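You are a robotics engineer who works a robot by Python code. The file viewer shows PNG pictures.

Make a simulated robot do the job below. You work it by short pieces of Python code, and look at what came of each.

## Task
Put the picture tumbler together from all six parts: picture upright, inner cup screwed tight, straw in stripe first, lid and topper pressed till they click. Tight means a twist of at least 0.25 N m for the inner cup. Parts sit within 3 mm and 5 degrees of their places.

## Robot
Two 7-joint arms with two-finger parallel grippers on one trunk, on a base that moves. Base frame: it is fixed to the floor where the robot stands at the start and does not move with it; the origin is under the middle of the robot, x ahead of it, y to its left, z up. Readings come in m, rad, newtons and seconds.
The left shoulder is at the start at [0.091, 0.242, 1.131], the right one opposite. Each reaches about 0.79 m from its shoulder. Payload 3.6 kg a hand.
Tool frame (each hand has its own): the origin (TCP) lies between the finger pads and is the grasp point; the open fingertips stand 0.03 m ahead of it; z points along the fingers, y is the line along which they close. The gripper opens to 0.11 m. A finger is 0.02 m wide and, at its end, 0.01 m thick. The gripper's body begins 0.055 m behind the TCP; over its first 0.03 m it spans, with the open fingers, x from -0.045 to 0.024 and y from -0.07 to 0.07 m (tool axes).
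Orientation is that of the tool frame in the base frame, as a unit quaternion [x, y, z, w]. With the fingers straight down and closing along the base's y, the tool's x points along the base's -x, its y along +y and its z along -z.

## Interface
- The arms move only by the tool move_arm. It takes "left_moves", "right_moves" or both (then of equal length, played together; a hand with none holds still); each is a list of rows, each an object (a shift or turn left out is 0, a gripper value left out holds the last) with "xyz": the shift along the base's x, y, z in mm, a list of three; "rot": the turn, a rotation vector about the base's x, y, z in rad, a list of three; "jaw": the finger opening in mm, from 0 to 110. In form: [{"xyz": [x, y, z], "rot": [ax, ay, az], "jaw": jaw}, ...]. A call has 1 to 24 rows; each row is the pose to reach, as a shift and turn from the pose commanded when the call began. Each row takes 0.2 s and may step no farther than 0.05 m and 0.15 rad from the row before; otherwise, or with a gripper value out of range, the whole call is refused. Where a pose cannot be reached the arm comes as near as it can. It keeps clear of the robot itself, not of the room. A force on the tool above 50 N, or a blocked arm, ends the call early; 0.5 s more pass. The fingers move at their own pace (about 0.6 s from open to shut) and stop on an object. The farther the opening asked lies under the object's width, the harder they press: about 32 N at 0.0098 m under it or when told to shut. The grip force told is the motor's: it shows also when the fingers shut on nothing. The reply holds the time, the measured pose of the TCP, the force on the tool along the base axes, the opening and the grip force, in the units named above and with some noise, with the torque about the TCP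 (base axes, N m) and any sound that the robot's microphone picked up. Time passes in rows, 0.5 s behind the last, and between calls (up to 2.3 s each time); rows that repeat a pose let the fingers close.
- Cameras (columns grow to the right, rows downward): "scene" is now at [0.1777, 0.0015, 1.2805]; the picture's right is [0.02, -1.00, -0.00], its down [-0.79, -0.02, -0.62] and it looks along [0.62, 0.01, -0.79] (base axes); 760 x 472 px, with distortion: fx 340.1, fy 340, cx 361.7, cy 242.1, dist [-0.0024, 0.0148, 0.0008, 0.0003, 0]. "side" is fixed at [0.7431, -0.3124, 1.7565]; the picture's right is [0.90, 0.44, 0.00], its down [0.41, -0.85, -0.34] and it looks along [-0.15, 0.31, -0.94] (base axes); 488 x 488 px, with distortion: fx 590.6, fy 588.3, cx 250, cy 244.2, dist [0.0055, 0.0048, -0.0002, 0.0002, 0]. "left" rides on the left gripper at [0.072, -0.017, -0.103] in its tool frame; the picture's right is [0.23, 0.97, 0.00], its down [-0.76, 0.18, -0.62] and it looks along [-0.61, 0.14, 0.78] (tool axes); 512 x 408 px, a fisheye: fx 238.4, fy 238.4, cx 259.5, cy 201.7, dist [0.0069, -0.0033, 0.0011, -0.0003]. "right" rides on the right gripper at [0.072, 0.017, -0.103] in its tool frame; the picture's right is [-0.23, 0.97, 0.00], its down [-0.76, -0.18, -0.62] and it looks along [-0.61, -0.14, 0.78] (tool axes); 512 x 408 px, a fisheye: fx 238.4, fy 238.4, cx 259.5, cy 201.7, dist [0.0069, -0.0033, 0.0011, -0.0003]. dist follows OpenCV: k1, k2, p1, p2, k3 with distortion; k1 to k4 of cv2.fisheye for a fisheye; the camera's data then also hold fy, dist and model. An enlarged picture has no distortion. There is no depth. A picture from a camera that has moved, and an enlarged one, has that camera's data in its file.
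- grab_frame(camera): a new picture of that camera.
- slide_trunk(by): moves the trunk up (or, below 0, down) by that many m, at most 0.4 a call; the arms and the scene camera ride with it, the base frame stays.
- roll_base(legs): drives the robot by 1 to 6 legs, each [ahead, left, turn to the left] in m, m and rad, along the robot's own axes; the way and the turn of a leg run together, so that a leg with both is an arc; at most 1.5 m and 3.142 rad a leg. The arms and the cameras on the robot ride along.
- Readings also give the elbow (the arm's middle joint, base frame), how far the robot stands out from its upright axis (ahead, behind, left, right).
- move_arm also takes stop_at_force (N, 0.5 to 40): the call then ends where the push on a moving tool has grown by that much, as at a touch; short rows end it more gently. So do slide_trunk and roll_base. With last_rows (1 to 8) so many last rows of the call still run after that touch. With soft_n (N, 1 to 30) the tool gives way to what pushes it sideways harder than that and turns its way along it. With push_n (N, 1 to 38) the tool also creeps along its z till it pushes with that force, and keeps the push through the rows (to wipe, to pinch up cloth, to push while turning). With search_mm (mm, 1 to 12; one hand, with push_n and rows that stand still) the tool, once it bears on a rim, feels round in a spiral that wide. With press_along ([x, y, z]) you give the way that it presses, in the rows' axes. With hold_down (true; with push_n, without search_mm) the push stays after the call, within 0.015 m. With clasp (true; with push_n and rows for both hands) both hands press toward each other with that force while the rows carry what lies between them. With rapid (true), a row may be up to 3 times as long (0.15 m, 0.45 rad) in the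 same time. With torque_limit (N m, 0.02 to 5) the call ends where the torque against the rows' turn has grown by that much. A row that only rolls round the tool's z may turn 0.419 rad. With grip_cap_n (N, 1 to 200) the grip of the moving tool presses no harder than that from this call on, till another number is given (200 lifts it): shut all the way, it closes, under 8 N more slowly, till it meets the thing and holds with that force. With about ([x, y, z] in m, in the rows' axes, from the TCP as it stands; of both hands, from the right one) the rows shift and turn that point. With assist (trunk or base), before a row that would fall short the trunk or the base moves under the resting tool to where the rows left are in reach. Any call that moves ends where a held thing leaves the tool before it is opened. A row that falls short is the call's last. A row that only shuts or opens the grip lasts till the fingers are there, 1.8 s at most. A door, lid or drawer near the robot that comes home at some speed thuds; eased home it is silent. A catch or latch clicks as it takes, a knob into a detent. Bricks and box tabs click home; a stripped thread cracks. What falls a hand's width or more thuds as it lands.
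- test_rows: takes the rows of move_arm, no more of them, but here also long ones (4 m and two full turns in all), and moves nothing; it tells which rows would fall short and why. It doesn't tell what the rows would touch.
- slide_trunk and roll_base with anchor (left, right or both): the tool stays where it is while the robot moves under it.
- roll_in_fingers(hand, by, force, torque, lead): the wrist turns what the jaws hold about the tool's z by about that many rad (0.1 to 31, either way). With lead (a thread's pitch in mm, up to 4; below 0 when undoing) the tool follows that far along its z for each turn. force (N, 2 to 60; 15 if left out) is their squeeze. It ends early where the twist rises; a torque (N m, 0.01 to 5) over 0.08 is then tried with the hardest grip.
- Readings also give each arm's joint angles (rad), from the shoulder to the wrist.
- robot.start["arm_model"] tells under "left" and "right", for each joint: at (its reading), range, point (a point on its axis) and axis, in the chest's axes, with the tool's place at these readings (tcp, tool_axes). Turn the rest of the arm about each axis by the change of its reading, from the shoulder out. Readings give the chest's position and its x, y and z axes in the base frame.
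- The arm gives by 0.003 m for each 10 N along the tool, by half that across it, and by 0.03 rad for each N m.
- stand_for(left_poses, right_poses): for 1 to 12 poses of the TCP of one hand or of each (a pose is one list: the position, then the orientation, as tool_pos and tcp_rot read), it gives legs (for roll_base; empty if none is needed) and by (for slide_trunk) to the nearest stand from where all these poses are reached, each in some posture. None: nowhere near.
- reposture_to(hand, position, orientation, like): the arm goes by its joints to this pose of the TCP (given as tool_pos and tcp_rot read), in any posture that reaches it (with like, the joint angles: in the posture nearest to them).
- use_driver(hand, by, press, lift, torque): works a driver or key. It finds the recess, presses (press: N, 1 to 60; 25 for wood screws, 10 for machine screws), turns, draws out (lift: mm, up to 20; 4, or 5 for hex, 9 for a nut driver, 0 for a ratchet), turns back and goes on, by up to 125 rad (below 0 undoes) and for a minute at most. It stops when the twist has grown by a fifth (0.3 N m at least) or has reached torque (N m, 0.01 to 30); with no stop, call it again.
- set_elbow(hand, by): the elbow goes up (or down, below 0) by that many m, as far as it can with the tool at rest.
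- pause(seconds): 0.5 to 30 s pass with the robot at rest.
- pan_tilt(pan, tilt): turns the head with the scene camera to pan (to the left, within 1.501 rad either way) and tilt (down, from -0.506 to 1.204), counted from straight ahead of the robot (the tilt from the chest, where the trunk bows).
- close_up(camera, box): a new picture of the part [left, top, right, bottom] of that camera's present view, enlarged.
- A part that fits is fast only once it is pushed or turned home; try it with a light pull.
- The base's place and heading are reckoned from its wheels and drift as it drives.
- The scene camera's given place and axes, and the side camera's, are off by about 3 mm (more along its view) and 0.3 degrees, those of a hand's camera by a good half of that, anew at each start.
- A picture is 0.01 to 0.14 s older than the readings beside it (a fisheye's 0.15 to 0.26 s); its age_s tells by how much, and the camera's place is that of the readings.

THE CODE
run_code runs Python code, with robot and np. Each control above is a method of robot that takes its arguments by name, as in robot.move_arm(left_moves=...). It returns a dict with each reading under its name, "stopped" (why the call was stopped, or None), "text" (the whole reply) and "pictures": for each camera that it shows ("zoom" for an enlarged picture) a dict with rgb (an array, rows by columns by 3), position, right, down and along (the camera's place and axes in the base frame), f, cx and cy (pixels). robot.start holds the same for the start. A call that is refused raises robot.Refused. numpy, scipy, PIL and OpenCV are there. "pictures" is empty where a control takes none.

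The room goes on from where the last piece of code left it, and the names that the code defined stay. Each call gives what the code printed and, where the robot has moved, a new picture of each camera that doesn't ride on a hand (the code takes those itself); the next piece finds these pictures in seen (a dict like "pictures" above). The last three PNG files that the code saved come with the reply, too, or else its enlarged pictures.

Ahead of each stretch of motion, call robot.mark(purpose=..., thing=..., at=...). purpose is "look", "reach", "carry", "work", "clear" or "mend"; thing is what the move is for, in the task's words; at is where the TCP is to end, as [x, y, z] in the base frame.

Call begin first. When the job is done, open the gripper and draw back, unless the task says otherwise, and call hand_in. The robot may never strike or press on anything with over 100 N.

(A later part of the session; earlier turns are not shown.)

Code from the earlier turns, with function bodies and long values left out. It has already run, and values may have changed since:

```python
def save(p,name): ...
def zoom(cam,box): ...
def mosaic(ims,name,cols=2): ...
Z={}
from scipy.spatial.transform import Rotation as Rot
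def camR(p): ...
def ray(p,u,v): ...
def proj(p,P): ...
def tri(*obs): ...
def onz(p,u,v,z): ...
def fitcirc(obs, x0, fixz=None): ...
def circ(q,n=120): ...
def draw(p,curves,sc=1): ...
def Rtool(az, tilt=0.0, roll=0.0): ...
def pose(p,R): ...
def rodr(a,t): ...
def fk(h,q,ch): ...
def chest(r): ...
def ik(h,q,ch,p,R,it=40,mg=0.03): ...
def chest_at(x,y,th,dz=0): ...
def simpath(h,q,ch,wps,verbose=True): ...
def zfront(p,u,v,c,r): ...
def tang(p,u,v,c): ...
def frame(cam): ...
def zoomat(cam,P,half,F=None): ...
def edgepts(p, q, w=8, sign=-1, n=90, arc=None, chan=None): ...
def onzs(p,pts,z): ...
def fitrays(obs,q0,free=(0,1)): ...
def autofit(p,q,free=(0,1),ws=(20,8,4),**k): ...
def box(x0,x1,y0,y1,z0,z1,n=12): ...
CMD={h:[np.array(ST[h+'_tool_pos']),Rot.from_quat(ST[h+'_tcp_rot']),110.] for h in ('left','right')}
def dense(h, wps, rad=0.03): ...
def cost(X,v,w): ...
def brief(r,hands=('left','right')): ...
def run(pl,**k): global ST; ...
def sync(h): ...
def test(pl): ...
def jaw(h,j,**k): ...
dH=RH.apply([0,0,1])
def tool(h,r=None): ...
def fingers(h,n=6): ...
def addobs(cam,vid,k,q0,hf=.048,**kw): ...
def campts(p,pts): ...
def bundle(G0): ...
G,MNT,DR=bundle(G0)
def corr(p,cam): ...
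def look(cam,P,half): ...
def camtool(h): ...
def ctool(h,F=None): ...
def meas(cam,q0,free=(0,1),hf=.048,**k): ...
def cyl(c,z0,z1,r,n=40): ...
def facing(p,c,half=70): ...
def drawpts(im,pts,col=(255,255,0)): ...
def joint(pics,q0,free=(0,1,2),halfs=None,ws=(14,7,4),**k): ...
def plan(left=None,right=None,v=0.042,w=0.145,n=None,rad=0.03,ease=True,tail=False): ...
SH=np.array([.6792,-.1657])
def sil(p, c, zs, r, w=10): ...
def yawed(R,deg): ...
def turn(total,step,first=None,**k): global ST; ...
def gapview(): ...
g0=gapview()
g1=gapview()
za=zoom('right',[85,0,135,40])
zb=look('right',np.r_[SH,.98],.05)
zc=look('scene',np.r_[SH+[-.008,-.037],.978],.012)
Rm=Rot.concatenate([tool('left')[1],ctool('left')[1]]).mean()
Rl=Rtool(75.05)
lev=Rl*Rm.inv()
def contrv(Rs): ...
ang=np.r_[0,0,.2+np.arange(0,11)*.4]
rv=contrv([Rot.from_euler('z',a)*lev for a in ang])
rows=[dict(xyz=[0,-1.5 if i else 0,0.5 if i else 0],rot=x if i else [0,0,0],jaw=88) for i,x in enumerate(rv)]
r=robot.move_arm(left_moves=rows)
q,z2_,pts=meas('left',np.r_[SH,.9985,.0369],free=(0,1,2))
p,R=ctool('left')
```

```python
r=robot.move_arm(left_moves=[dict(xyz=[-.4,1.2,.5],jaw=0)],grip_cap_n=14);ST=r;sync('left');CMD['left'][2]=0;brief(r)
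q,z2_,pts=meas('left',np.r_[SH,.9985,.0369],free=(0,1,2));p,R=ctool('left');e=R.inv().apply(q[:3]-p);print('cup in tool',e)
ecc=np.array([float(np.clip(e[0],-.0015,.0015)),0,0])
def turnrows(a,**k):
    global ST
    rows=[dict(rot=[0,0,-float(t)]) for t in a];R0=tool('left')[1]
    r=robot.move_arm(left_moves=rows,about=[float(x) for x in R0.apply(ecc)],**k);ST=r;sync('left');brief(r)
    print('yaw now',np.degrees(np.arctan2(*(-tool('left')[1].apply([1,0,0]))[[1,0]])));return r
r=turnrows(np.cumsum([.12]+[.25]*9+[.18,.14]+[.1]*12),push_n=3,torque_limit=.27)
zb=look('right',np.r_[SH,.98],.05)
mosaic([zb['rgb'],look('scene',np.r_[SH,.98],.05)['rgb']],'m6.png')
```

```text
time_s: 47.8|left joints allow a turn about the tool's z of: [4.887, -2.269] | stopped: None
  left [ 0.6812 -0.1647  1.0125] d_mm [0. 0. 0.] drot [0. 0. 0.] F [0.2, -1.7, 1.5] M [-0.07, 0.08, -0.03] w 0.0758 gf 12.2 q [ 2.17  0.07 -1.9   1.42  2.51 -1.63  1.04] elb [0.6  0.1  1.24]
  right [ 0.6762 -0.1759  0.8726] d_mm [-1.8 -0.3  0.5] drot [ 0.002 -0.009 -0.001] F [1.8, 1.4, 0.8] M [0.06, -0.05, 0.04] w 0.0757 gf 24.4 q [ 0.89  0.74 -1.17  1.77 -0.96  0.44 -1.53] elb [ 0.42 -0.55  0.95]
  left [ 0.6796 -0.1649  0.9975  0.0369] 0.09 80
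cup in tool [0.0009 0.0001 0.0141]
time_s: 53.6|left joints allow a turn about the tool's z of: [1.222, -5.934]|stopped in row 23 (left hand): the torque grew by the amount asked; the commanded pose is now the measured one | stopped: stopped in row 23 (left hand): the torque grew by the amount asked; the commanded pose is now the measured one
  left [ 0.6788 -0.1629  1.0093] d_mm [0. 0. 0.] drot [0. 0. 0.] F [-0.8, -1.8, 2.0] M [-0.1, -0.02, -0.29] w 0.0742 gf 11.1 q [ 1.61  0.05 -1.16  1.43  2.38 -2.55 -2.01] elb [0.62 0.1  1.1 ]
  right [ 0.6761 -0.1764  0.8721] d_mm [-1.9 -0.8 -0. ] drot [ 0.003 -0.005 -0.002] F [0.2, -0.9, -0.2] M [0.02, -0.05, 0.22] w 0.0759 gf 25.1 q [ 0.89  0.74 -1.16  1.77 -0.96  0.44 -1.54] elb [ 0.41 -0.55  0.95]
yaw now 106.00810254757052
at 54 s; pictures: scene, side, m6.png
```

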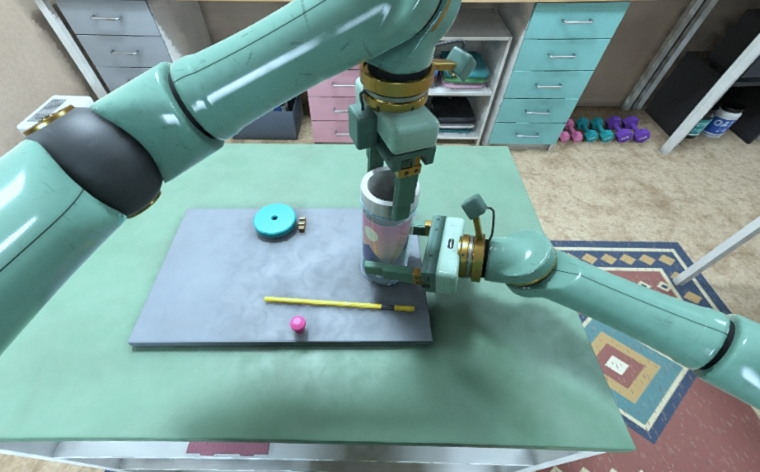

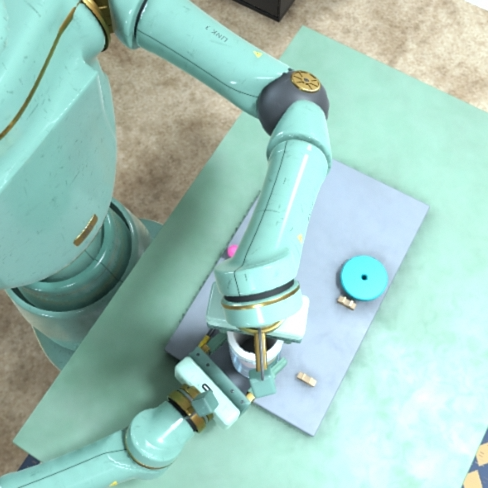

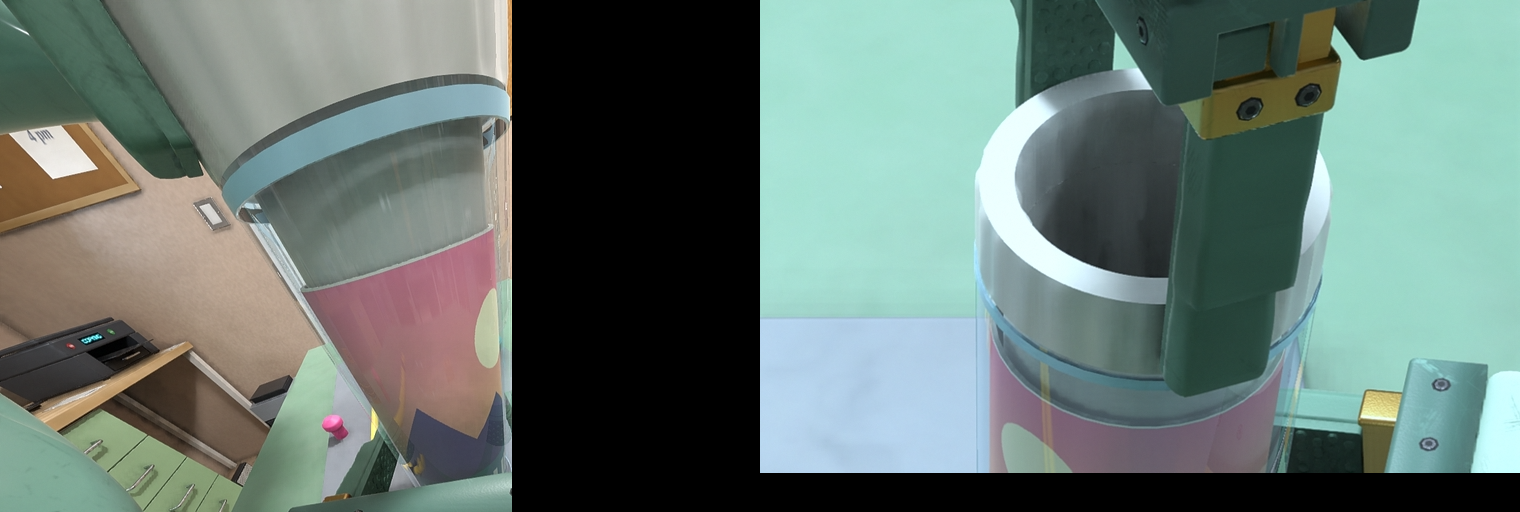

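```python
q,z2_,pts=meas('left',np.r_[SH,.9965,.0369],free=(0,1,2));p,R=ctool('left');e=R.inv().apply(q[:3]-p);print('cup in tool',e, (R*Rtool(106).inv()).as_rotvec())
r=turnrows(np.arange(1,6)*.012,torque_limit=.65,grip_cap_n=22)
mosaic([draw(z2_,[circ(q,30)]),look('left',q[:3],.048)['rgb']],'m6.png')
```

```text
left [ 0.6812 -0.1687  0.9968  0.0369] 0.04 81
cup in tool [0.0047 0.0002 0.0142] [0.0028 0.0034 0.001 ]
time_s: 54.9|left joints allow a turn about the tool's z of: [1.222, -5.934] | stopped: None
  left [ 0.6787 -0.1629  1.0093] d_mm [0. 0. 0.] drot [0. 0. 0.] F [1.0, -0.9, 2.4] M [0.03, -0.06, 0.34] w 0.0742 gf 19.2 q [ 1.66  0.07 -1.23  1.43  2.35 -2.42 -2.14] elb [0.62 0.1  1.11]
  right [ 0.6761 -0.1763  0.8721] d_mm [-1.9 -0.7 -0. ] drot [ 0.003 -0.008 -0.019] F [-2.1, 0.9, 0.2] M [-0.06, 0.0, -0.31] w 0.0759 gf 24.9 q [ 0.88  0.74 -1.17  1.78 -0.96  0.41 -1.52] elb [ 0.42 -0.55  0.95]
yaw now 103.64695184220238
at 55 s; pictures: scene, side, m6.png
```

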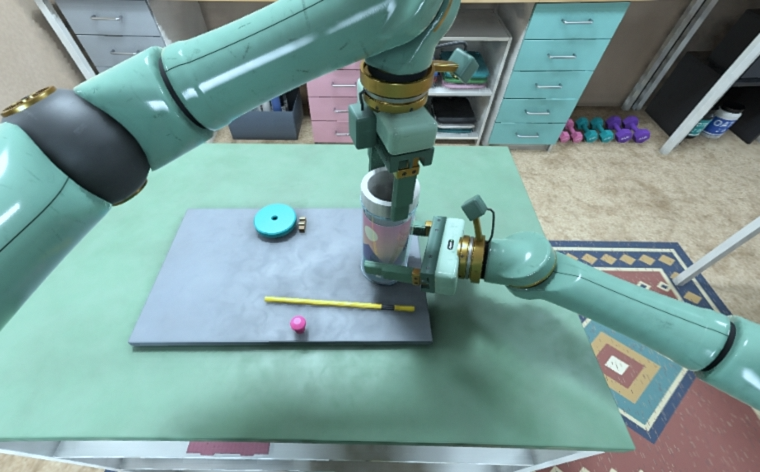

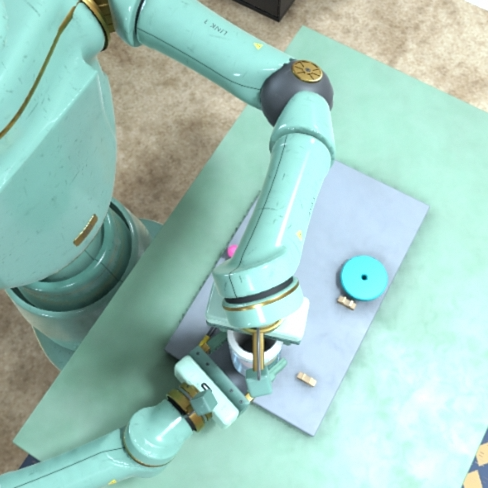

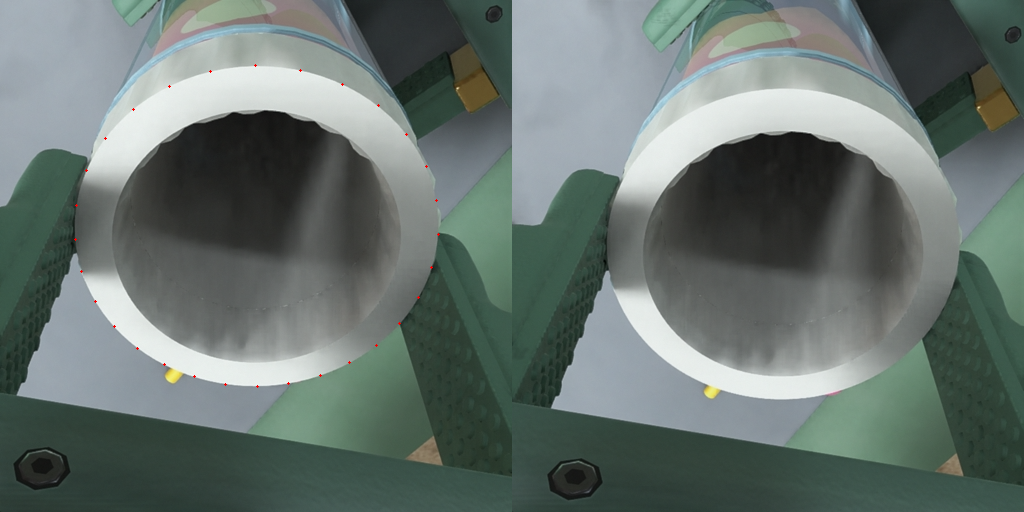

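```python
r=turnrows([.006,.012],torque_limit=.2)
def corr0(p,cam):
    p=corr(p,cam)
    if cam!='side':
        Q=rodr([0,0,1],DR[2]);p.update(position=Q@p['position']+[DR[0],DR[1],0],right=Q@p['right'],down=Q@p['down'],along=Q@p['along'])
    return p
cz=lambda k:corr0(Z[k],'scene' if k[0]=='s' else 'side')
EA=tri((cz('s_top'),35,103),(cz('d_top'),434,104));EB=tri((cz('s_shb'),561,408),(cz('d_str'),165,378));TP=tri((cz('s_top'),358,232),(cz('d_top'),177,171));LD=tri((cz('s_lid'),305.5,204),(cz('d_lid'),258,195.5))
print(EA,EB,TP,LD,np.linalg.norm(EA[0]-EB[0]));EA,EB,TP,LD=EA[0],EB[0],TP[0],LD[0]
print('rest',[onz(cz('d_lid'),u-488,v,.826) for u,v in [(597,309),(699,361),(682,395),(580,340)]])
ch=chest(ST)
for az,tl in [(-100,57),(-115,57),(-30,57)]:
    print(az,tl);RLd=Rtool(az,tl,180);d=RLd.apply([0,0,1]);g=np.r_[LD[:2],.838]-.021*d;g2=np.r_[SH,1.01]-.021*d
    simpath('left',ST['left_joint angles'],ch,[('up',np.r_[SH,1.06],Rtool(-80,0,180)),('pre',g+[0,0,.05],RLd),('lid',g,RLd),('up',g+[-.02,-.03,.17],RLd),('over',g2+[0,0,.03],RLd),('on',g2,RLd)])
```

```text
time_s: 55.6|left joints allow a turn about the tool's z of: [1.222, -5.934] | stopped: None
  left [ 0.6786 -0.1626  1.0094] d_mm [0. 0. 0.] drot [0. 0. 0.] F [1.4, -1.1, 1.7] M [-0.07, -0.13, 0.35] w 0.0742 gf 18.8 q [ 1.66  0.07 -1.23  1.43  2.35 -2.43 -2.15] elb [0.62 0.1  1.11]
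  right [ 0.676  -0.1762  0.8722] d_mm [-2.  -0.6  0.1] drot [-0.    -0.008 -0.018] F [-2.2, 0.9, 1.3] M [-0.14, -0.04, -0.31] w 0.0759 gf 24.9 q [ 0.89  0.74 -1.17  1.78 -0.96  0.41 -1.52] elb [ 0.41 -0.55  0.95]
yaw now 103.07388658783658
(array([0.6276, 0.0232, 0.8219]), [np.float64(9.363341707604039e-05), np.float64(9.36334170759891e-05)]) (array([ 0.5962, -0.2039,  0.8218]), [np.float64(0.000346855760998716), np.float64(0.0003468557609987506)]) (array([ 0.5766, -0.0323,  0.8448]), [np.float64(0.00012169951421624114), np.float64(0.00012169951421616406)]) (array([0.7852, 0.0208, 0.837 ]), [np.float64(8.400871350115933e-05), np.float64(8.400871350108265e-05)]) 0.22926627233282612
rest [array([ 0.7621, -0.022 ,  0.826 ]), array([ 0.7919, -0.0232,  0.826 ]), array([ 0.7914, -0.0337,  0.826 ]), array([ 0.7614, -0.0318,  0.826 ])]
-100 57
up         err   0.0/  0.0 q [ 1.82  0.06 -1.27  1.37  2.48 -2.41 -2.21] elb [0.61 0.1  1.16] reach 0.501
pre        err  67.3/ 67.3 q [ 0.88  0.17  0.09  1.42  2.43 -2.79 -2.97] elb [0.52 0.17 0.92] reach 0.493
lid        err  95.7/ 95.7 q [ 0.81  0.15  0.1   1.45  2.38 -2.79 -2.97] elb [0.5  0.17 0.9 ] reach 0.488
up         err  73.5/  0.1 q [ 1.07  0.17  0.01  1.37  2.5  -2.75 -2.97] elb [0.56 0.17 0.96] reach 0.501
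over       err   0.1/  0.1 q [ 0.98 -0.11 -0.18  1.73  2.14 -2.5  -2.81] elb [0.53 0.08 0.94] reach 0.434
on         err   0.1/  0.1 q [ 0.9  -0.13 -0.17  1.73  2.09 -2.49 -2.9 ] elb [0.52 0.07 0.92] reach 0.433
-115 57
up         err   0.0/  0.0 q [ 1.82  0.06 -1.27  1.37  2.48 -2.41 -2.21] elb [0.61 0.1  1.16] reach 0.501
pre        err 147.3/147.3 q [ 0.93  0.34 -0.21  1.53  2.56 -2.56 -2.91] elb [0.52 0.21 0.94] reach 0.473
lid        err 171.8/171.8 q [ 0.86  0.32 -0.2   1.55  2.49 -2.56 -2.91] elb [0.51 0.21 0.92] reach 0.469
up         err 151.7/ 81.2 q [ 1.1   0.29 -0.22  1.49  2.62 -2.56 -2.91] elb [0.56 0.2  0.97] reach 0.481
over       err  62.0/  0.1 q [ 1.09 -0.08 -0.23  1.5   2.42 -2.61 -2.91] elb [0.55 0.08 0.97] reach 0.480
on         err   0.1/  0.1 q [ 1.02 -0.1  -0.21  1.5   2.37 -2.63 -2.97] elb [0.54 0.08 0.95] reach 0.480
-30 57
up         err   0.0/  0.0 q [ 1.82  0.06 -1.27  1.37  2.48 -2.41 -2.21] elb [0.61 0.1  1.16] reach 0.501
pre        err   0.0/  0.0 q [ 0.63  0.69 -0.59  2.05  0.83 -1.17 -2.41] elb [0.44 0.31 0.92] reach 0.362
lid        err   0.0/  0.0 q [ 0.55  0.67 -0.62  1.96  0.71 -1.01 -2.48] elb [0.42 0.3  0.9 ] reach 0.383
up         err   0.0/  0.0 q [ 0.91  0.62 -0.58  2.21  1.12 -1.66 -2.11] elb [0.5  0.29 0.95] reach 0.321
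over       err   0.0/  0.0 q [ 1.1   0.14 -0.91  2.24  1.1  -2.27 -1.54] elb [0.55 0.13 0.96] reach 0.314
on         err   0.0/  0.0 q [ 1.04  0.18 -0.97  2.24  0.97 -2.14 -1.59] elb [0.54 0.15 0.94] reach 0.314
at 56 s; pictures: scene, side
```

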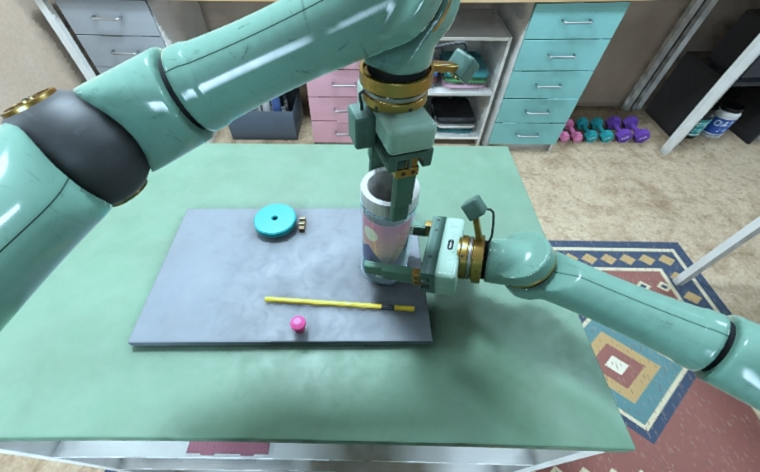

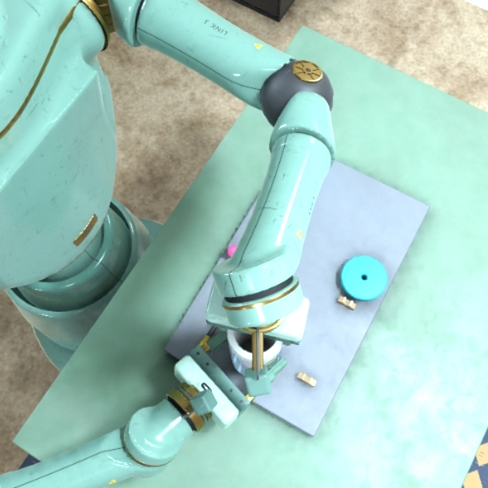

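```python
ecc=np.array([.0047,0,0])
r=turnrows(np.arange(1,6)*.013,torque_limit=.25)
```

```text
time_s: 56.9|left joints allow a turn about the tool's z of: [1.047, -6.109] | stopped: None
  left [ 0.6799 -0.1633  1.0107] d_mm [0. 0. 0.] drot [0. 0. 0.] F [1.5, -1.8, 1.3] M [-0.05, -0.17, 0.46] w 0.0742 gf 19.1 q [ 1.65  0.07 -1.21  1.43  2.35 -2.44 -2.2 ] elb [0.62 0.11 1.11]
  right [ 0.6761 -0.1761  0.8722] d_mm [-1.9 -0.5  0.1] drot [ 0.001 -0.007 -0.021] F [-2.0, 2.3, 1.4] M [-0.08, 0.0, -0.37] w 0.0759 gf 24.7 q [ 0.89  0.74 -1.18  1.78 -0.96  0.4  -1.51] elb [ 0.41 -0.55  0.95]
yaw now 99.49357293356753
at 57 s; pictures: scene, side
```

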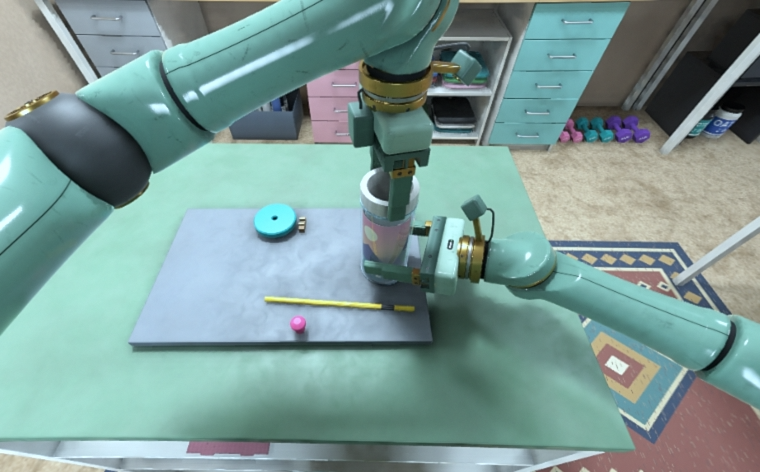

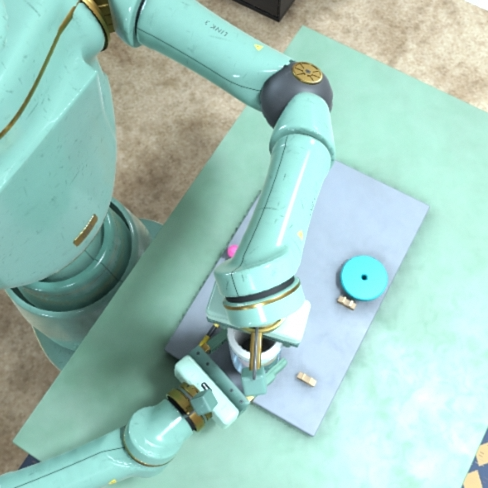

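```python
ch=chest(ST)
def lidposes(az,tl,az2=None):
    RLd=Rtool(az,tl,180);R2=Rtool(az if az2 is None else az2,tl,180);d=RLd.apply([0,0,1]);g=np.r_[LD[:2],.838]-.021*d;g2=np.r_[SH,1.01]-.021*R2.apply([0,0,1])
    return [('up',np.r_[SH,1.06],Rtool(-75,0,180)),('pre',g+[0,0,.05],RLd),('lid',g,RLd),('up',g+[-.02,-.03,.17],RLd),('over',g2+[0,0,.03],R2),('on',g2,R2)]
def longrows(h,wps):
    p,R=CMD[h][:2];rv=contrv([w[2]*R.inv() for w in wps]);return [dict(xyz=[float(x) for x in (w[1]-p)*1000],rot=v) for w,v in zip(wps,rv)]
for az,tl,az2 in [(-58,55,-58),(-58,50,-70),(-70,52,-80),(-85,52,-90)]:
    print(az,tl,az2);w=lidposes(az,tl,az2)
    simpath('left',ST['left_joint angles'],ch,w)
    print(robot.test_rows(left_moves=longrows('left',w))['text'])
```

```text
-58 55 -58
up         err   0.0/  0.0 q [ 1.83  0.06 -1.28  1.37  2.48 -2.39 -2.14] elb [0.61 0.1  1.16] reach 0.501
pre        err   7.6/  0.0 q [ 2.12  0.79 -2.52  1.8   1.06  0.15 -2.62] elb [0.54 0.33 1.2 ] reach 0.418
lid        err   0.2/  0.1 q [ 1.88  0.83 -2.34  1.72  0.91  0.1  -2.59] elb [0.54 0.33 1.14] reach 0.436
up         err   0.2/  0.1 q [ 2.47  0.78 -2.54  1.98 -0.64  0.1  -0.68] elb [0.51 0.33 1.27] reach 0.378
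over       err   0.1/  0.1 q [ 2.17  0.57 -1.93  2.17 -2.43  0.7   0.99] elb [0.56 0.26 1.24] reach 0.331
on         err   0.1/  0.1 q [ 2.08  0.57 -1.93  2.18 -2.57  0.73  1.02] elb [0.57 0.26 1.21] reach 0.330
left hand would fall short: row 4 (row 4: joint 3 at its end (1 is at the shoulder); short by 0.041 m and 0.0 rad; another posture of the arm reaches the last pose; with assist the robot looks for a place from which the rows are in reach)
-58 50 -70
up         err   0.0/  0.0 q [ 1.83  0.06 -1.28  1.37  2.48 -2.39 -2.14] elb [0.61 0.1  1.16] reach 0.501
pre        err  12.0/ 12.0 q [ 2.1   0.81 -2.42  1.84  1.46 -0.07 -2.93] elb [0.54 0.33 1.19] reach 0.410
lid        err   9.0/  0.1 q [ 2.03  0.71 -2.53  1.72  1.16  0.13 -2.71] elb [0.56 0.31 1.18] reach 0.435
up         err   0.2/  0.1 q [ 2.49  0.75 -2.52  1.96 -0.92  0.21 -0.41] elb [0.51 0.32 1.28] reach 0.384
over       err   0.1/  0.1 q [ 2.59  0.33 -2.42  2.05 -0.89  0.02 -0.06] elb [0.52 0.2  1.34] reach 0.363
on         err   0.1/  0.1 q [ 2.56  0.27 -2.49  2.05 -0.85 -0.11 -0.04] elb [0.53 0.18 1.34] reach 0.361
left hand would fall short: row 2, 3, 4 (row 2: joint 7 at its end (1 is at the shoulder); short by 0.019 m and 0.07 rad; another posture of the arm reaches the last pose; with assist the robot looks for a place from which the rows are in reach)
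-70 52 -80
up         err   0.0/  0.0 q [ 1.83  0.06 -1.28  1.37  2.48 -2.39 -2.14] elb [0.61 0.1  1.16] reach 0.501
pre        err  64.8/ 64.8 q [ 0.73  0.21  0.    1.81  1.8  -2.28 -2.9 ] elb [0.48 0.19 0.89] reach 0.417
lid        err  93.5/ 93.5 q [ 0.67  0.21 -0.01  1.8   1.77 -2.28 -2.9 ] elb [0.47 0.19 0.88] reach 0.419
up         err  71.8/  0.1 q [ 0.89  0.08  0.08  1.83  1.94 -2.53 -2.75] elb [0.52 0.14 0.92] reach 0.413
over       err   0.0/  0.0 q [ 0.94 -0.05 -0.32  1.97  1.8  -2.33 -2.58] elb [0.53 0.09 0.93] reach 0.382
on         err   0.1/  0.1 q [ 0.85 -0.06 -0.31  1.97  1.73 -2.28 -2.69] elb [0.51 0.09 0.91] reach 0.380
left hand would fall short: row 2, 3, 4 (row 2: joint 6, 7 at its end (1 is at the shoulder); short by 0.026 m and 0.087 rad; another posture of the arm reaches the last pose; with assist the robot looks for a place from which the rows are in reach)
-85 52 -90
up         err   0.0/  0.0 q [ 1.83  0.06 -1.28  1.37  2.48 -2.39 -2.14] elb [0.61 0.1  1.16] reach 0.501
pre        err  79.1/ 79.1 q [ 0.81  0.22 -0.    1.68  2.09 -2.48 -2.91] elb [0.5  0.19 0.9 ] reach 0.445
lid        err 107.3/107.3 q [ 0.75  0.22 -0.01  1.68  2.05 -2.48 -2.91] elb [0.49 0.19 0.89] reach 0.444
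up         err  85.5/  0.1 q [ 0.98  0.15  0.04  1.62  2.21 -2.61 -2.86] elb [0.54 0.16 0.94] reach 0.455
over       err   0.1/  0.1 q [ 0.98 -0.06 -0.28  1.85  1.98 -2.4  -2.69] elb [0.53 0.09 0.94] reach 0.408
on         err   0.1/  0.1 q [ 0.89 -0.07 -0.27  1.86  1.91 -2.38 -2.78] elb [0.52 0.09 0.92] reach 0.406
left hand would fall short: row 2, 3, 4 (row 2: joint 6, 7 at its end (1 is at the shoulder); short by 0.026 m and 0.087 rad; another posture of the arm reaches the last pose; with assist the robot looks for a place from which the rows are in reach)
at 57 s; pictures: scene, side
```

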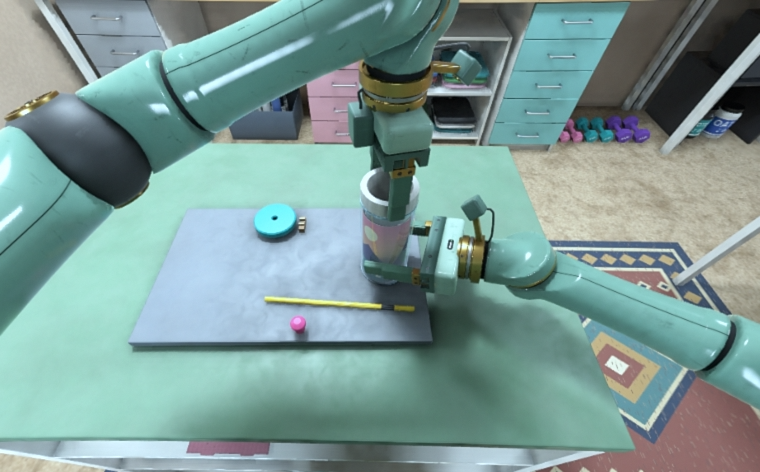

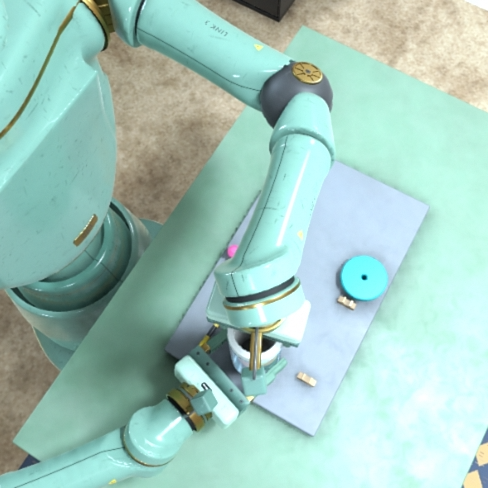

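```python
def pre(pl,**j):
    for h in pl[1]: pl[0][h+'_moves'].insert(0,dict(jaw=j[h]) if h in j else dict())
    return pl
us=(EA-EB)/np.linalg.norm(EA-EB);azS=np.degrees(np.arctan2(us[1],us[0]));GS=EA-.026*us;RS=Rtool(azS,0,180);print(azS,GS)
CMD['left'][0]=(tool('left')[0]+ctool('left')[0])/2;CMD['left'][1]=Rtool(98.8);CMD['left'][2]=90;CMD['right'][2]=100
pL=CMD['left'][0];pR=CMD['right'][0];RLid=Rtool(115)
pl=plan(left=[(pL+[0,0,.06],None,90,.04),(np.r_[LD[:2]+[0,-.02],1.05],RLid,94,.05),(np.r_[LD[:2]+[.015,.03],.99],None,94)],
        right=[(pR-.085*dH+[0,0,.01],None,100,.025),([.565,-.245,.99],Rtool(76,45,180),70,.06),([.555,-.11,1.0],Rtool(azS,8,180),40,.06),(np.r_[GS[:2],.94],RS,26,.04),(np.r_[GS[:2],.875],RS,26)],tail=True)
pl=pre(pl,left=90,right=100);test(pl)
def segd(a,b,c,z0,z1,r):
    P=a+(b-a)*np.linspace(0,1,30)[:,None];dr=np.clip(np.linalg.norm(P[:,:2]-c,axis=1)-r,0,None);dz=np.clip(P[:,2]-z1,0,None);return np.hypot(dr,dz).min()
def handpts(p,R,j):
    w=j/2000
    return np.vstack([R.apply(b)+p for b in (box(-.024,.024,-.07,.07,-.09,-.055,6),box(-.048,0,-.02,.02,-.1,-.06,3),box(.06,.1,-.035,.035,-.135,-.095,3),box(-.01,.01,w,w+.013,-.055,.03,6),box(-.01,.01,-w,-w-.013,-.055,.03,6))])
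def check(pl,ztop=.998,show=True):
    ch=chest(ST);q={h:ST[h+'_joint angles'] for h in CMD};n=len(list(pl[0].values())[0])
    for i in range(n):
        s='';H={};FA={}
        for h in CMD:
            row=pl[0][h+'_moves'][i] if h in pl[1] else {}
            p=CMD[h][0]+np.array(row.get('xyz',[0,0,0]))/1000;R=Rot.from_rotvec(row.get('rot',[0,0,0]))*CMD[h][1]
            q[h],e=ik(h,q[h],ch,p,R);P=fk(h,q[h],ch)[2];H[h]=handpts(p,R,row.get('jaw',CMD[h][2]));FA[h]=np.vstack([np.linspace(P[3],P[5],12),np.linspace(P[5],p+R.apply([0,0,-.11]),4)])
            dh=np.hypot(np.clip(np.linalg.norm(H[h][:,:2]-SH,axis=1)-.038,0,None),np.clip(H[h][:,2]-ztop,0,None)).min()
            s+=f'{h[0]} {np.round(p,3)} e{e*1000:.0f} hand {dh*1000:.0f} fore {segd(P[3],P[5],SH,0,ztop,.038)*1000:.0f} | '
        md=lambda a,b:np.linalg.norm(a[:,None]-b[None],axis=2).min()*1000
        print(i,s,'hh %.0f'%md(H['left'],H['right']),'ff %.0f'%md(FA['left'],FA['right']),'hf %.0f'%min(md(H['left'],FA['right']),md(FA['left'],H['right'])))
check(pl)
```

```text
82.12396664527856 [ 0.6241 -0.0026  0.8219]
rows [18, 18] every row is in reach
0 l [ 0.68  -0.164  1.011] e0 hand 6 fore 183 | r [ 0.678 -0.176  0.872] e0 hand 10 fore 159 |  hh 54 ff 259 hf 132
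1 l [ 0.68  -0.164  1.023] e0 hand 6 fore 196 | r [ 0.67  -0.198  0.879] e0 hand 10 fore 183 |  hh 76 ff 276 hf 151
2 l [ 0.68  -0.163  1.044] e0 hand 17 fore 216 | r [ 0.656 -0.235  0.891] e0 hand 25 fore 222 |  hh 116 ff 306 hf 186
3 l [ 0.685 -0.155  1.062] e0 hand 34 fore 234 | r [ 0.635 -0.253  0.913] e0 hand 35 fore 242 |  hh 126 ff 313 hf 200
4 l [ 0.696 -0.139  1.067] e0 hand 39 fore 243 | r [ 0.615 -0.251  0.935] e0 hand 31 fore 238 |  hh 124 ff 307 hf 203
5 l [ 0.707 -0.121  1.065] e0 hand 37 fore 247 | r [ 0.596 -0.248  0.955] e0 hand 33 fore 238 |  hh 116 ff 302 hf 202
6 l [ 0.718 -0.104  1.063] e0 hand 35 fore 251 | r [ 0.581 -0.239  0.972] e0 hand 34 fore 236 |  hh 119 ff 299 hf 196
7 l [ 0.73  -0.086  1.061] e0 hand 36 fore 255 | r [ 0.57  -0.224  0.985] e0 hand 34 fore 230 |  hh 112 ff 293 hf 190
8 l [ 0.741 -0.068  1.059] e0 hand 44 fore 259 | r [ 0.563 -0.202  0.992] e0 hand 34 fore 220 |  hh 104 ff 285 hf 182
9 l [ 0.752 -0.051  1.057] e0 hand 57 fore 265 | r [ 0.56  -0.174  0.995] e0 hand 38 fore 210 |  hh 99 ff 274 hf 176
10 l [ 0.763 -0.033  1.054] e0 hand 73 fore 272 | r [ 0.559 -0.143  0.996] e0 hand 47 fore 204 |  hh 97 ff 262 hf 172
11 l [ 0.774 -0.016  1.049] e0 hand 89 fore 278 | r [ 0.566 -0.105  0.991] e0 hand 45 fore 199 |  hh 88 ff 242 hf 157
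12 l [0.783 0.001 1.041] e0 hand 106 fore 281 | r [ 0.581 -0.07   0.977] e0 hand 43 fore 189 |  hh 80 ff 216 hf 134
13 l [0.79  0.017 1.029] e0 hand 122 fore 282 | r [ 0.601 -0.038  0.96 ] e0 hand 57 fore 176 |  hh 64 ff 187 hf 117
14 l [0.794 0.031 1.014] e0 hand 136 fore 280 | r [ 0.619 -0.01   0.936] e0 hand 76 fore 160 |  hh 45 ff 162 hf 107
15 l [0.798 0.044 0.999] e0 hand 144 fore 278 | r [ 0.624 -0.003  0.897] e0 hand 82 fore 131 |  hh 46 ff 170 hf 108
16 l [0.8   0.05  0.991] e0 hand 148 fore 278 | r [ 0.624 -0.003  0.877] e0 hand 82 fore 115 |  hh 50 ff 180 hf 112
17 l [0.8   0.051 0.99 ] e0 hand 148 fore 278 | r [ 0.624 -0.003  0.875] e0 hand 82 fore 113 |  hh 50 ff 180 hf 112
at 57 s; pictures: scene, side
```

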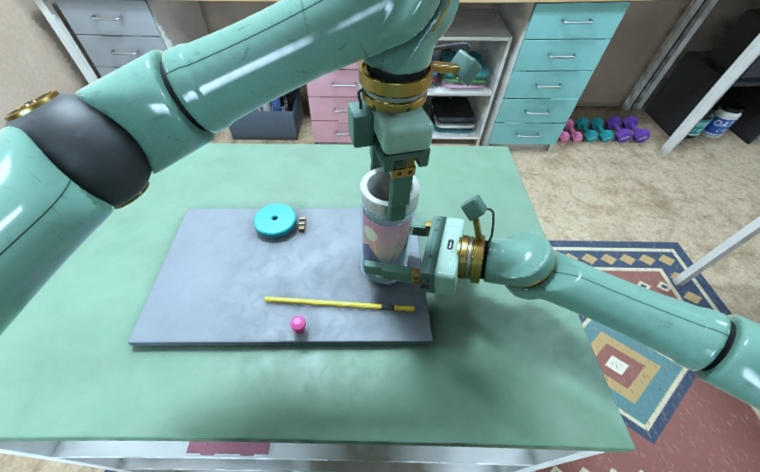

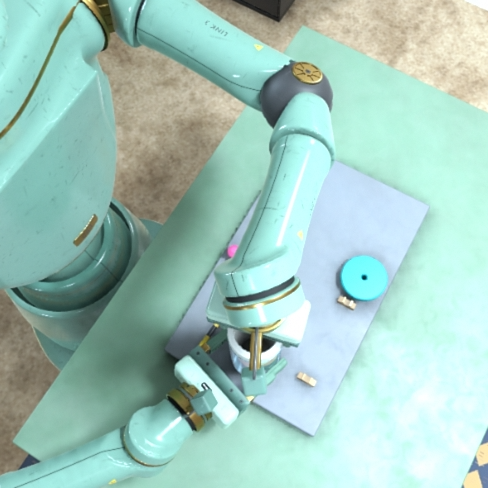

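```python
pl=plan(left=[(pL+[0,0,.065],None,90,.035),(np.r_[LD[:2]+[.005,-.01],1.06],RLid,94,.05),(np.r_[LD[:2]+[.018,.035],1.0],None,94)],
        right=[(pR-.095*dH+[0,0,.01],None,100,.025),([.56,-.255,.99],Rtool(76,45,180),74,.06),([.55,-.11,1.0],Rtool(azS,8,180),40,.06),(np.r_[GS[:2],.935],RS,26,.04),(np.r_[GS[:2],.872],RS,26)],tail=True)
robot.mark(purpose='clear',thing='inner cup and shell',at=[float(x) for x in pL])
ST=robot.move_arm(left_moves=[dict(jaw=90)],right_moves=[dict(jaw=100)]);brief(ST)
robot.mark(purpose='reach',thing='straw (right hand) and lid (left hand)',at=[.624,-.003,.849])
if ST['left_grip_width']>.085 and ST['right_grip_width']>.092: run(pl)
zr=look('right',GS,.045);zs=look('scene',GS,.045);zl=look('left',LD,.05)
line=np.linspace(EA,EB,24)
mosaic([draw(zr,[line]+fingers('right',3)),draw(zs,[line]+fingers('right',3)),draw(zl,[circ(G['lid'],24)])],'m6.png')
print(ctool('right')[0],ctool('left')[0])
```

```text
time_s: 57.5|left joints allow a turn about the tool's z of: [1.047, -6.109]|right joints allow a turn about the tool's z of: [6.283, -1.571] | stopped: None
  left [ 0.68   -0.1615  1.0104] d_mm [ 0.2  2.1 -0.5] drot [ 0.002 -0.001 -0.001] F [0.0, 0.5, 0.4] M [0.01, 0.01, 0.02] w 0.09 gf 0.0 q [ 1.65  0.07 -1.21  1.44  2.35 -2.45 -2.21] elb [0.62 0.1  1.1 ]
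  right [ 0.6759 -0.1762  0.8723] d_mm [-2.1 -0.6  0.2] drot [ 0.002 -0.008 -0.014] F [0.1, -0.4, 0.3] M [-0.02, -0.02, -0.01] w 0.0998 gf 0.1 q [ 0.89  0.74 -1.17  1.78 -0.96  0.41 -1.52] elb [ 0.41 -0.55  0.95]
time_s: 62.1|left joints allow a turn about the tool's z of: [0.698, -6.283]|right joints allow a turn about the tool's z of: [3.84, -2.618] | stopped: None
  left [0.8019 0.0556 0.9991] d_mm [-1.3 -0.2 -0.9] drot [ 0.003  0.005 -0.002] F [-0.1, 0.3, 0.2] M [0.02, -0.04, 0.01] w 0.093 gf 0.1 q [ 1.64  0.5  -1.17  1.28  2.26 -2.38 -2.57] elb [0.6  0.23 1.11]
  right [ 0.6234 -0.0043  0.8718] d_mm [-0.7 -1.7 -0.2] drot [ 0.007 -0.015 -0.003] F [1.0, 0.3, -0.9] M [0.01, -0.05, -0.03] w 0.0274 gf 0.1 q [ 1.78 -0.21 -1.84  1.35 -1.95  1.55 -0.43] elb [ 0.57 -0.28  1.13]
[ 0.6228 -0.0031  0.8727] [0.8029 0.0558 1.0013]
at 62 s; pictures: scene, side, m6.png
```

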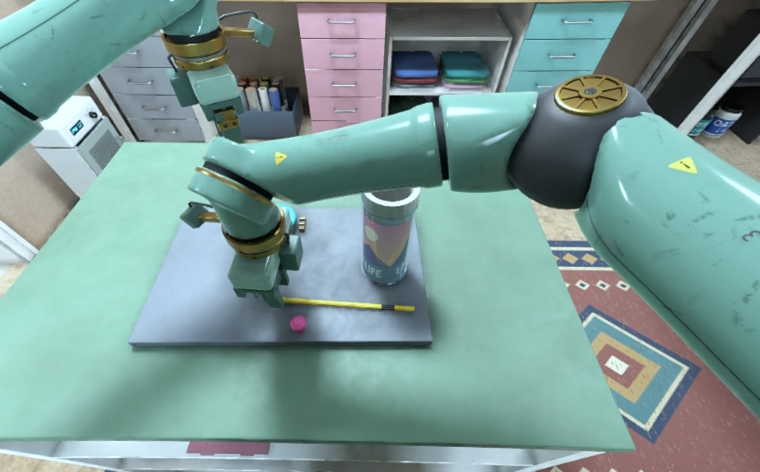

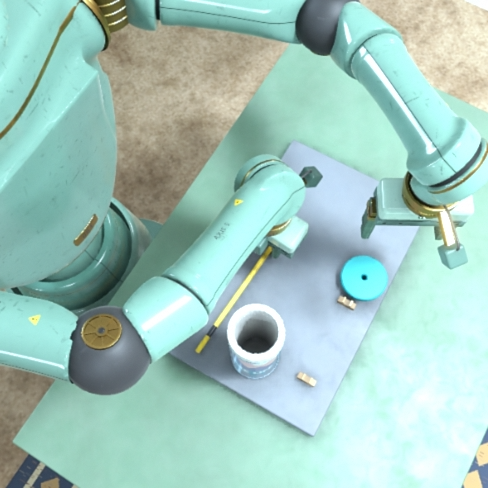

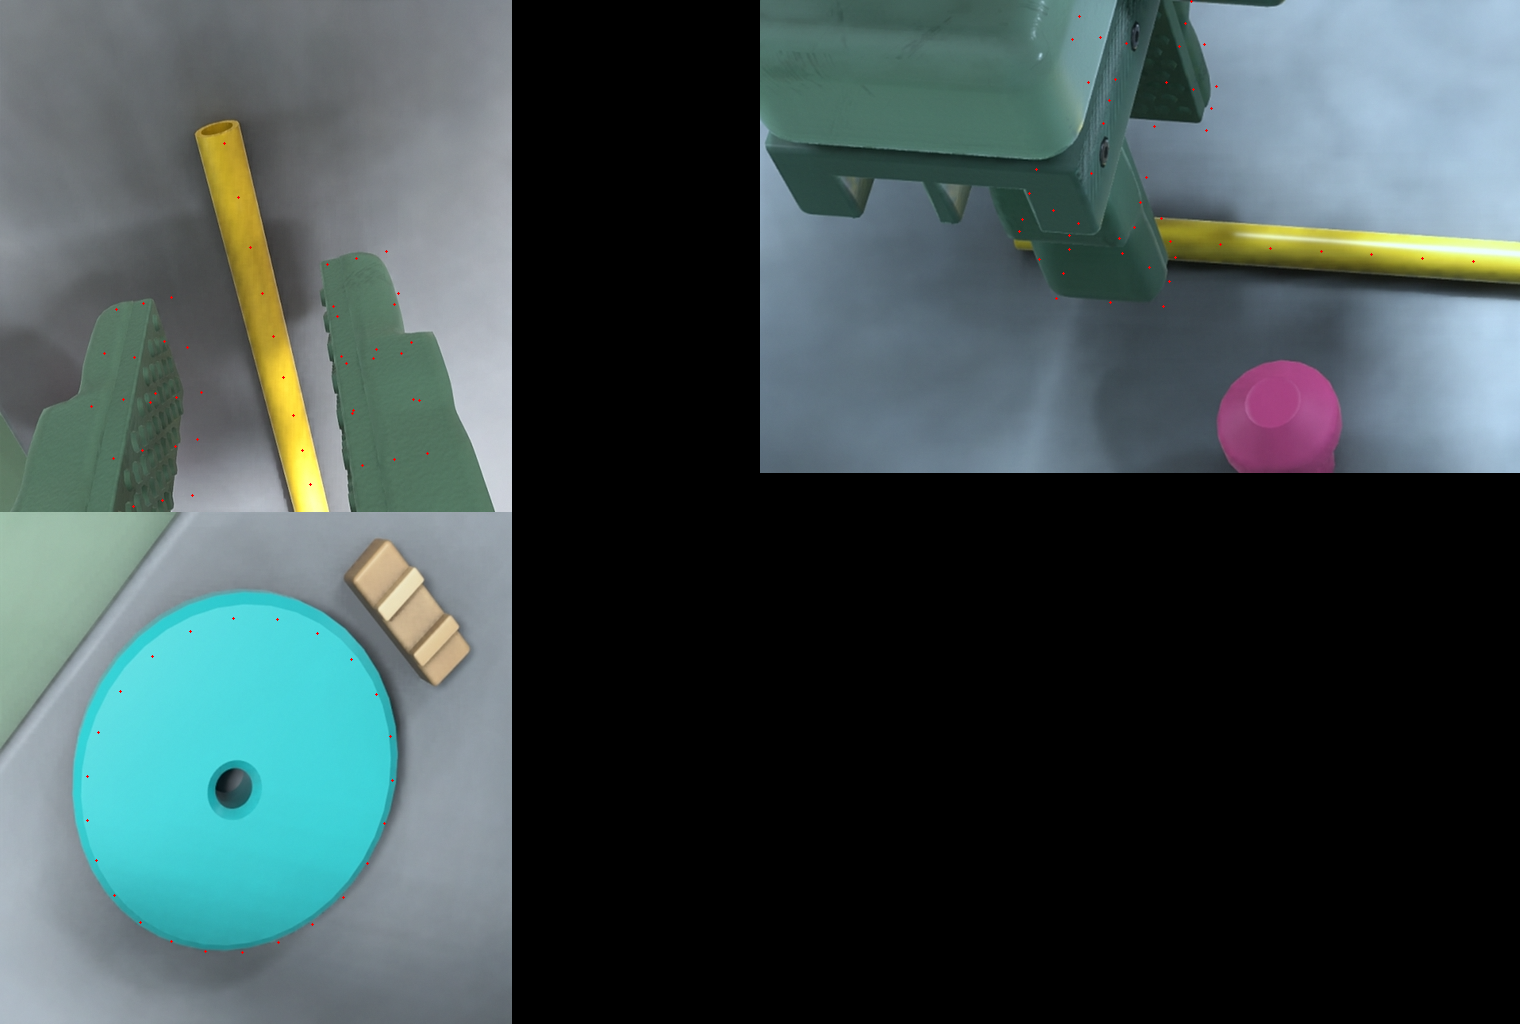

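```python
def resync(h,wc=0.):
    a,b=tool(h),ctool(h);CMD[h][0]=(a[0]+b[0]+wc*CMD[h][0])/(2+wc);CMD[h][1]=Rot.concatenate([a[1],b[1],CMD[h][1]]).mean([1,1,wc+1e-9])
resync('right');resync('left',1)
r=run(plan(right=[(np.r_[GS[:2],.862],RS,22,.003),(np.r_[GS[:2],.8484],None,20)],v=.005,ease=False),stop_at_force=3)
print(ctool('right')[0])
zr=look('right',GS,.035);zs=look('scene',GS,.03);zl=look('left',GS,.03)
mosaic([draw(zr,[line]+fingers('right',3)),draw(zs,[line]+fingers('right',3)),draw(zl,[line]+fingers('right',3))],'m6.png')
```

```text
time_s: 63.6|right joints allow a turn about the tool's z of: [3.84, -2.618] | stopped: None
  left [0.8029 0.0563 0.9992] d_mm [ 0.2  0.6 -0.9] drot [ 0.001  0.002 -0.001] F [0.7, 0.2, 0.5] M [0.01, 0.03, 0.01] w 0.093 gf 0.0 q [ 1.64  0.5  -1.17  1.27  2.26 -2.38 -2.57] elb [0.6  0.23 1.11]
  right [ 0.6238 -0.0028  0.849 ] d_mm [-0.3 -0.2  0.6] drot [-0.001  0.004  0.006] F [-0.4, 0.1, 0.6] M [0.01, -0.04, -0.03] w 0.0214 gf 0.1 q [ 1.74 -0.23 -1.87  1.29 -1.96  1.53 -0.45] elb [ 0.57 -0.27  1.11]
[ 0.6236 -0.0024  0.8486]
at 64 s; pictures: scene, side, m6.png
```

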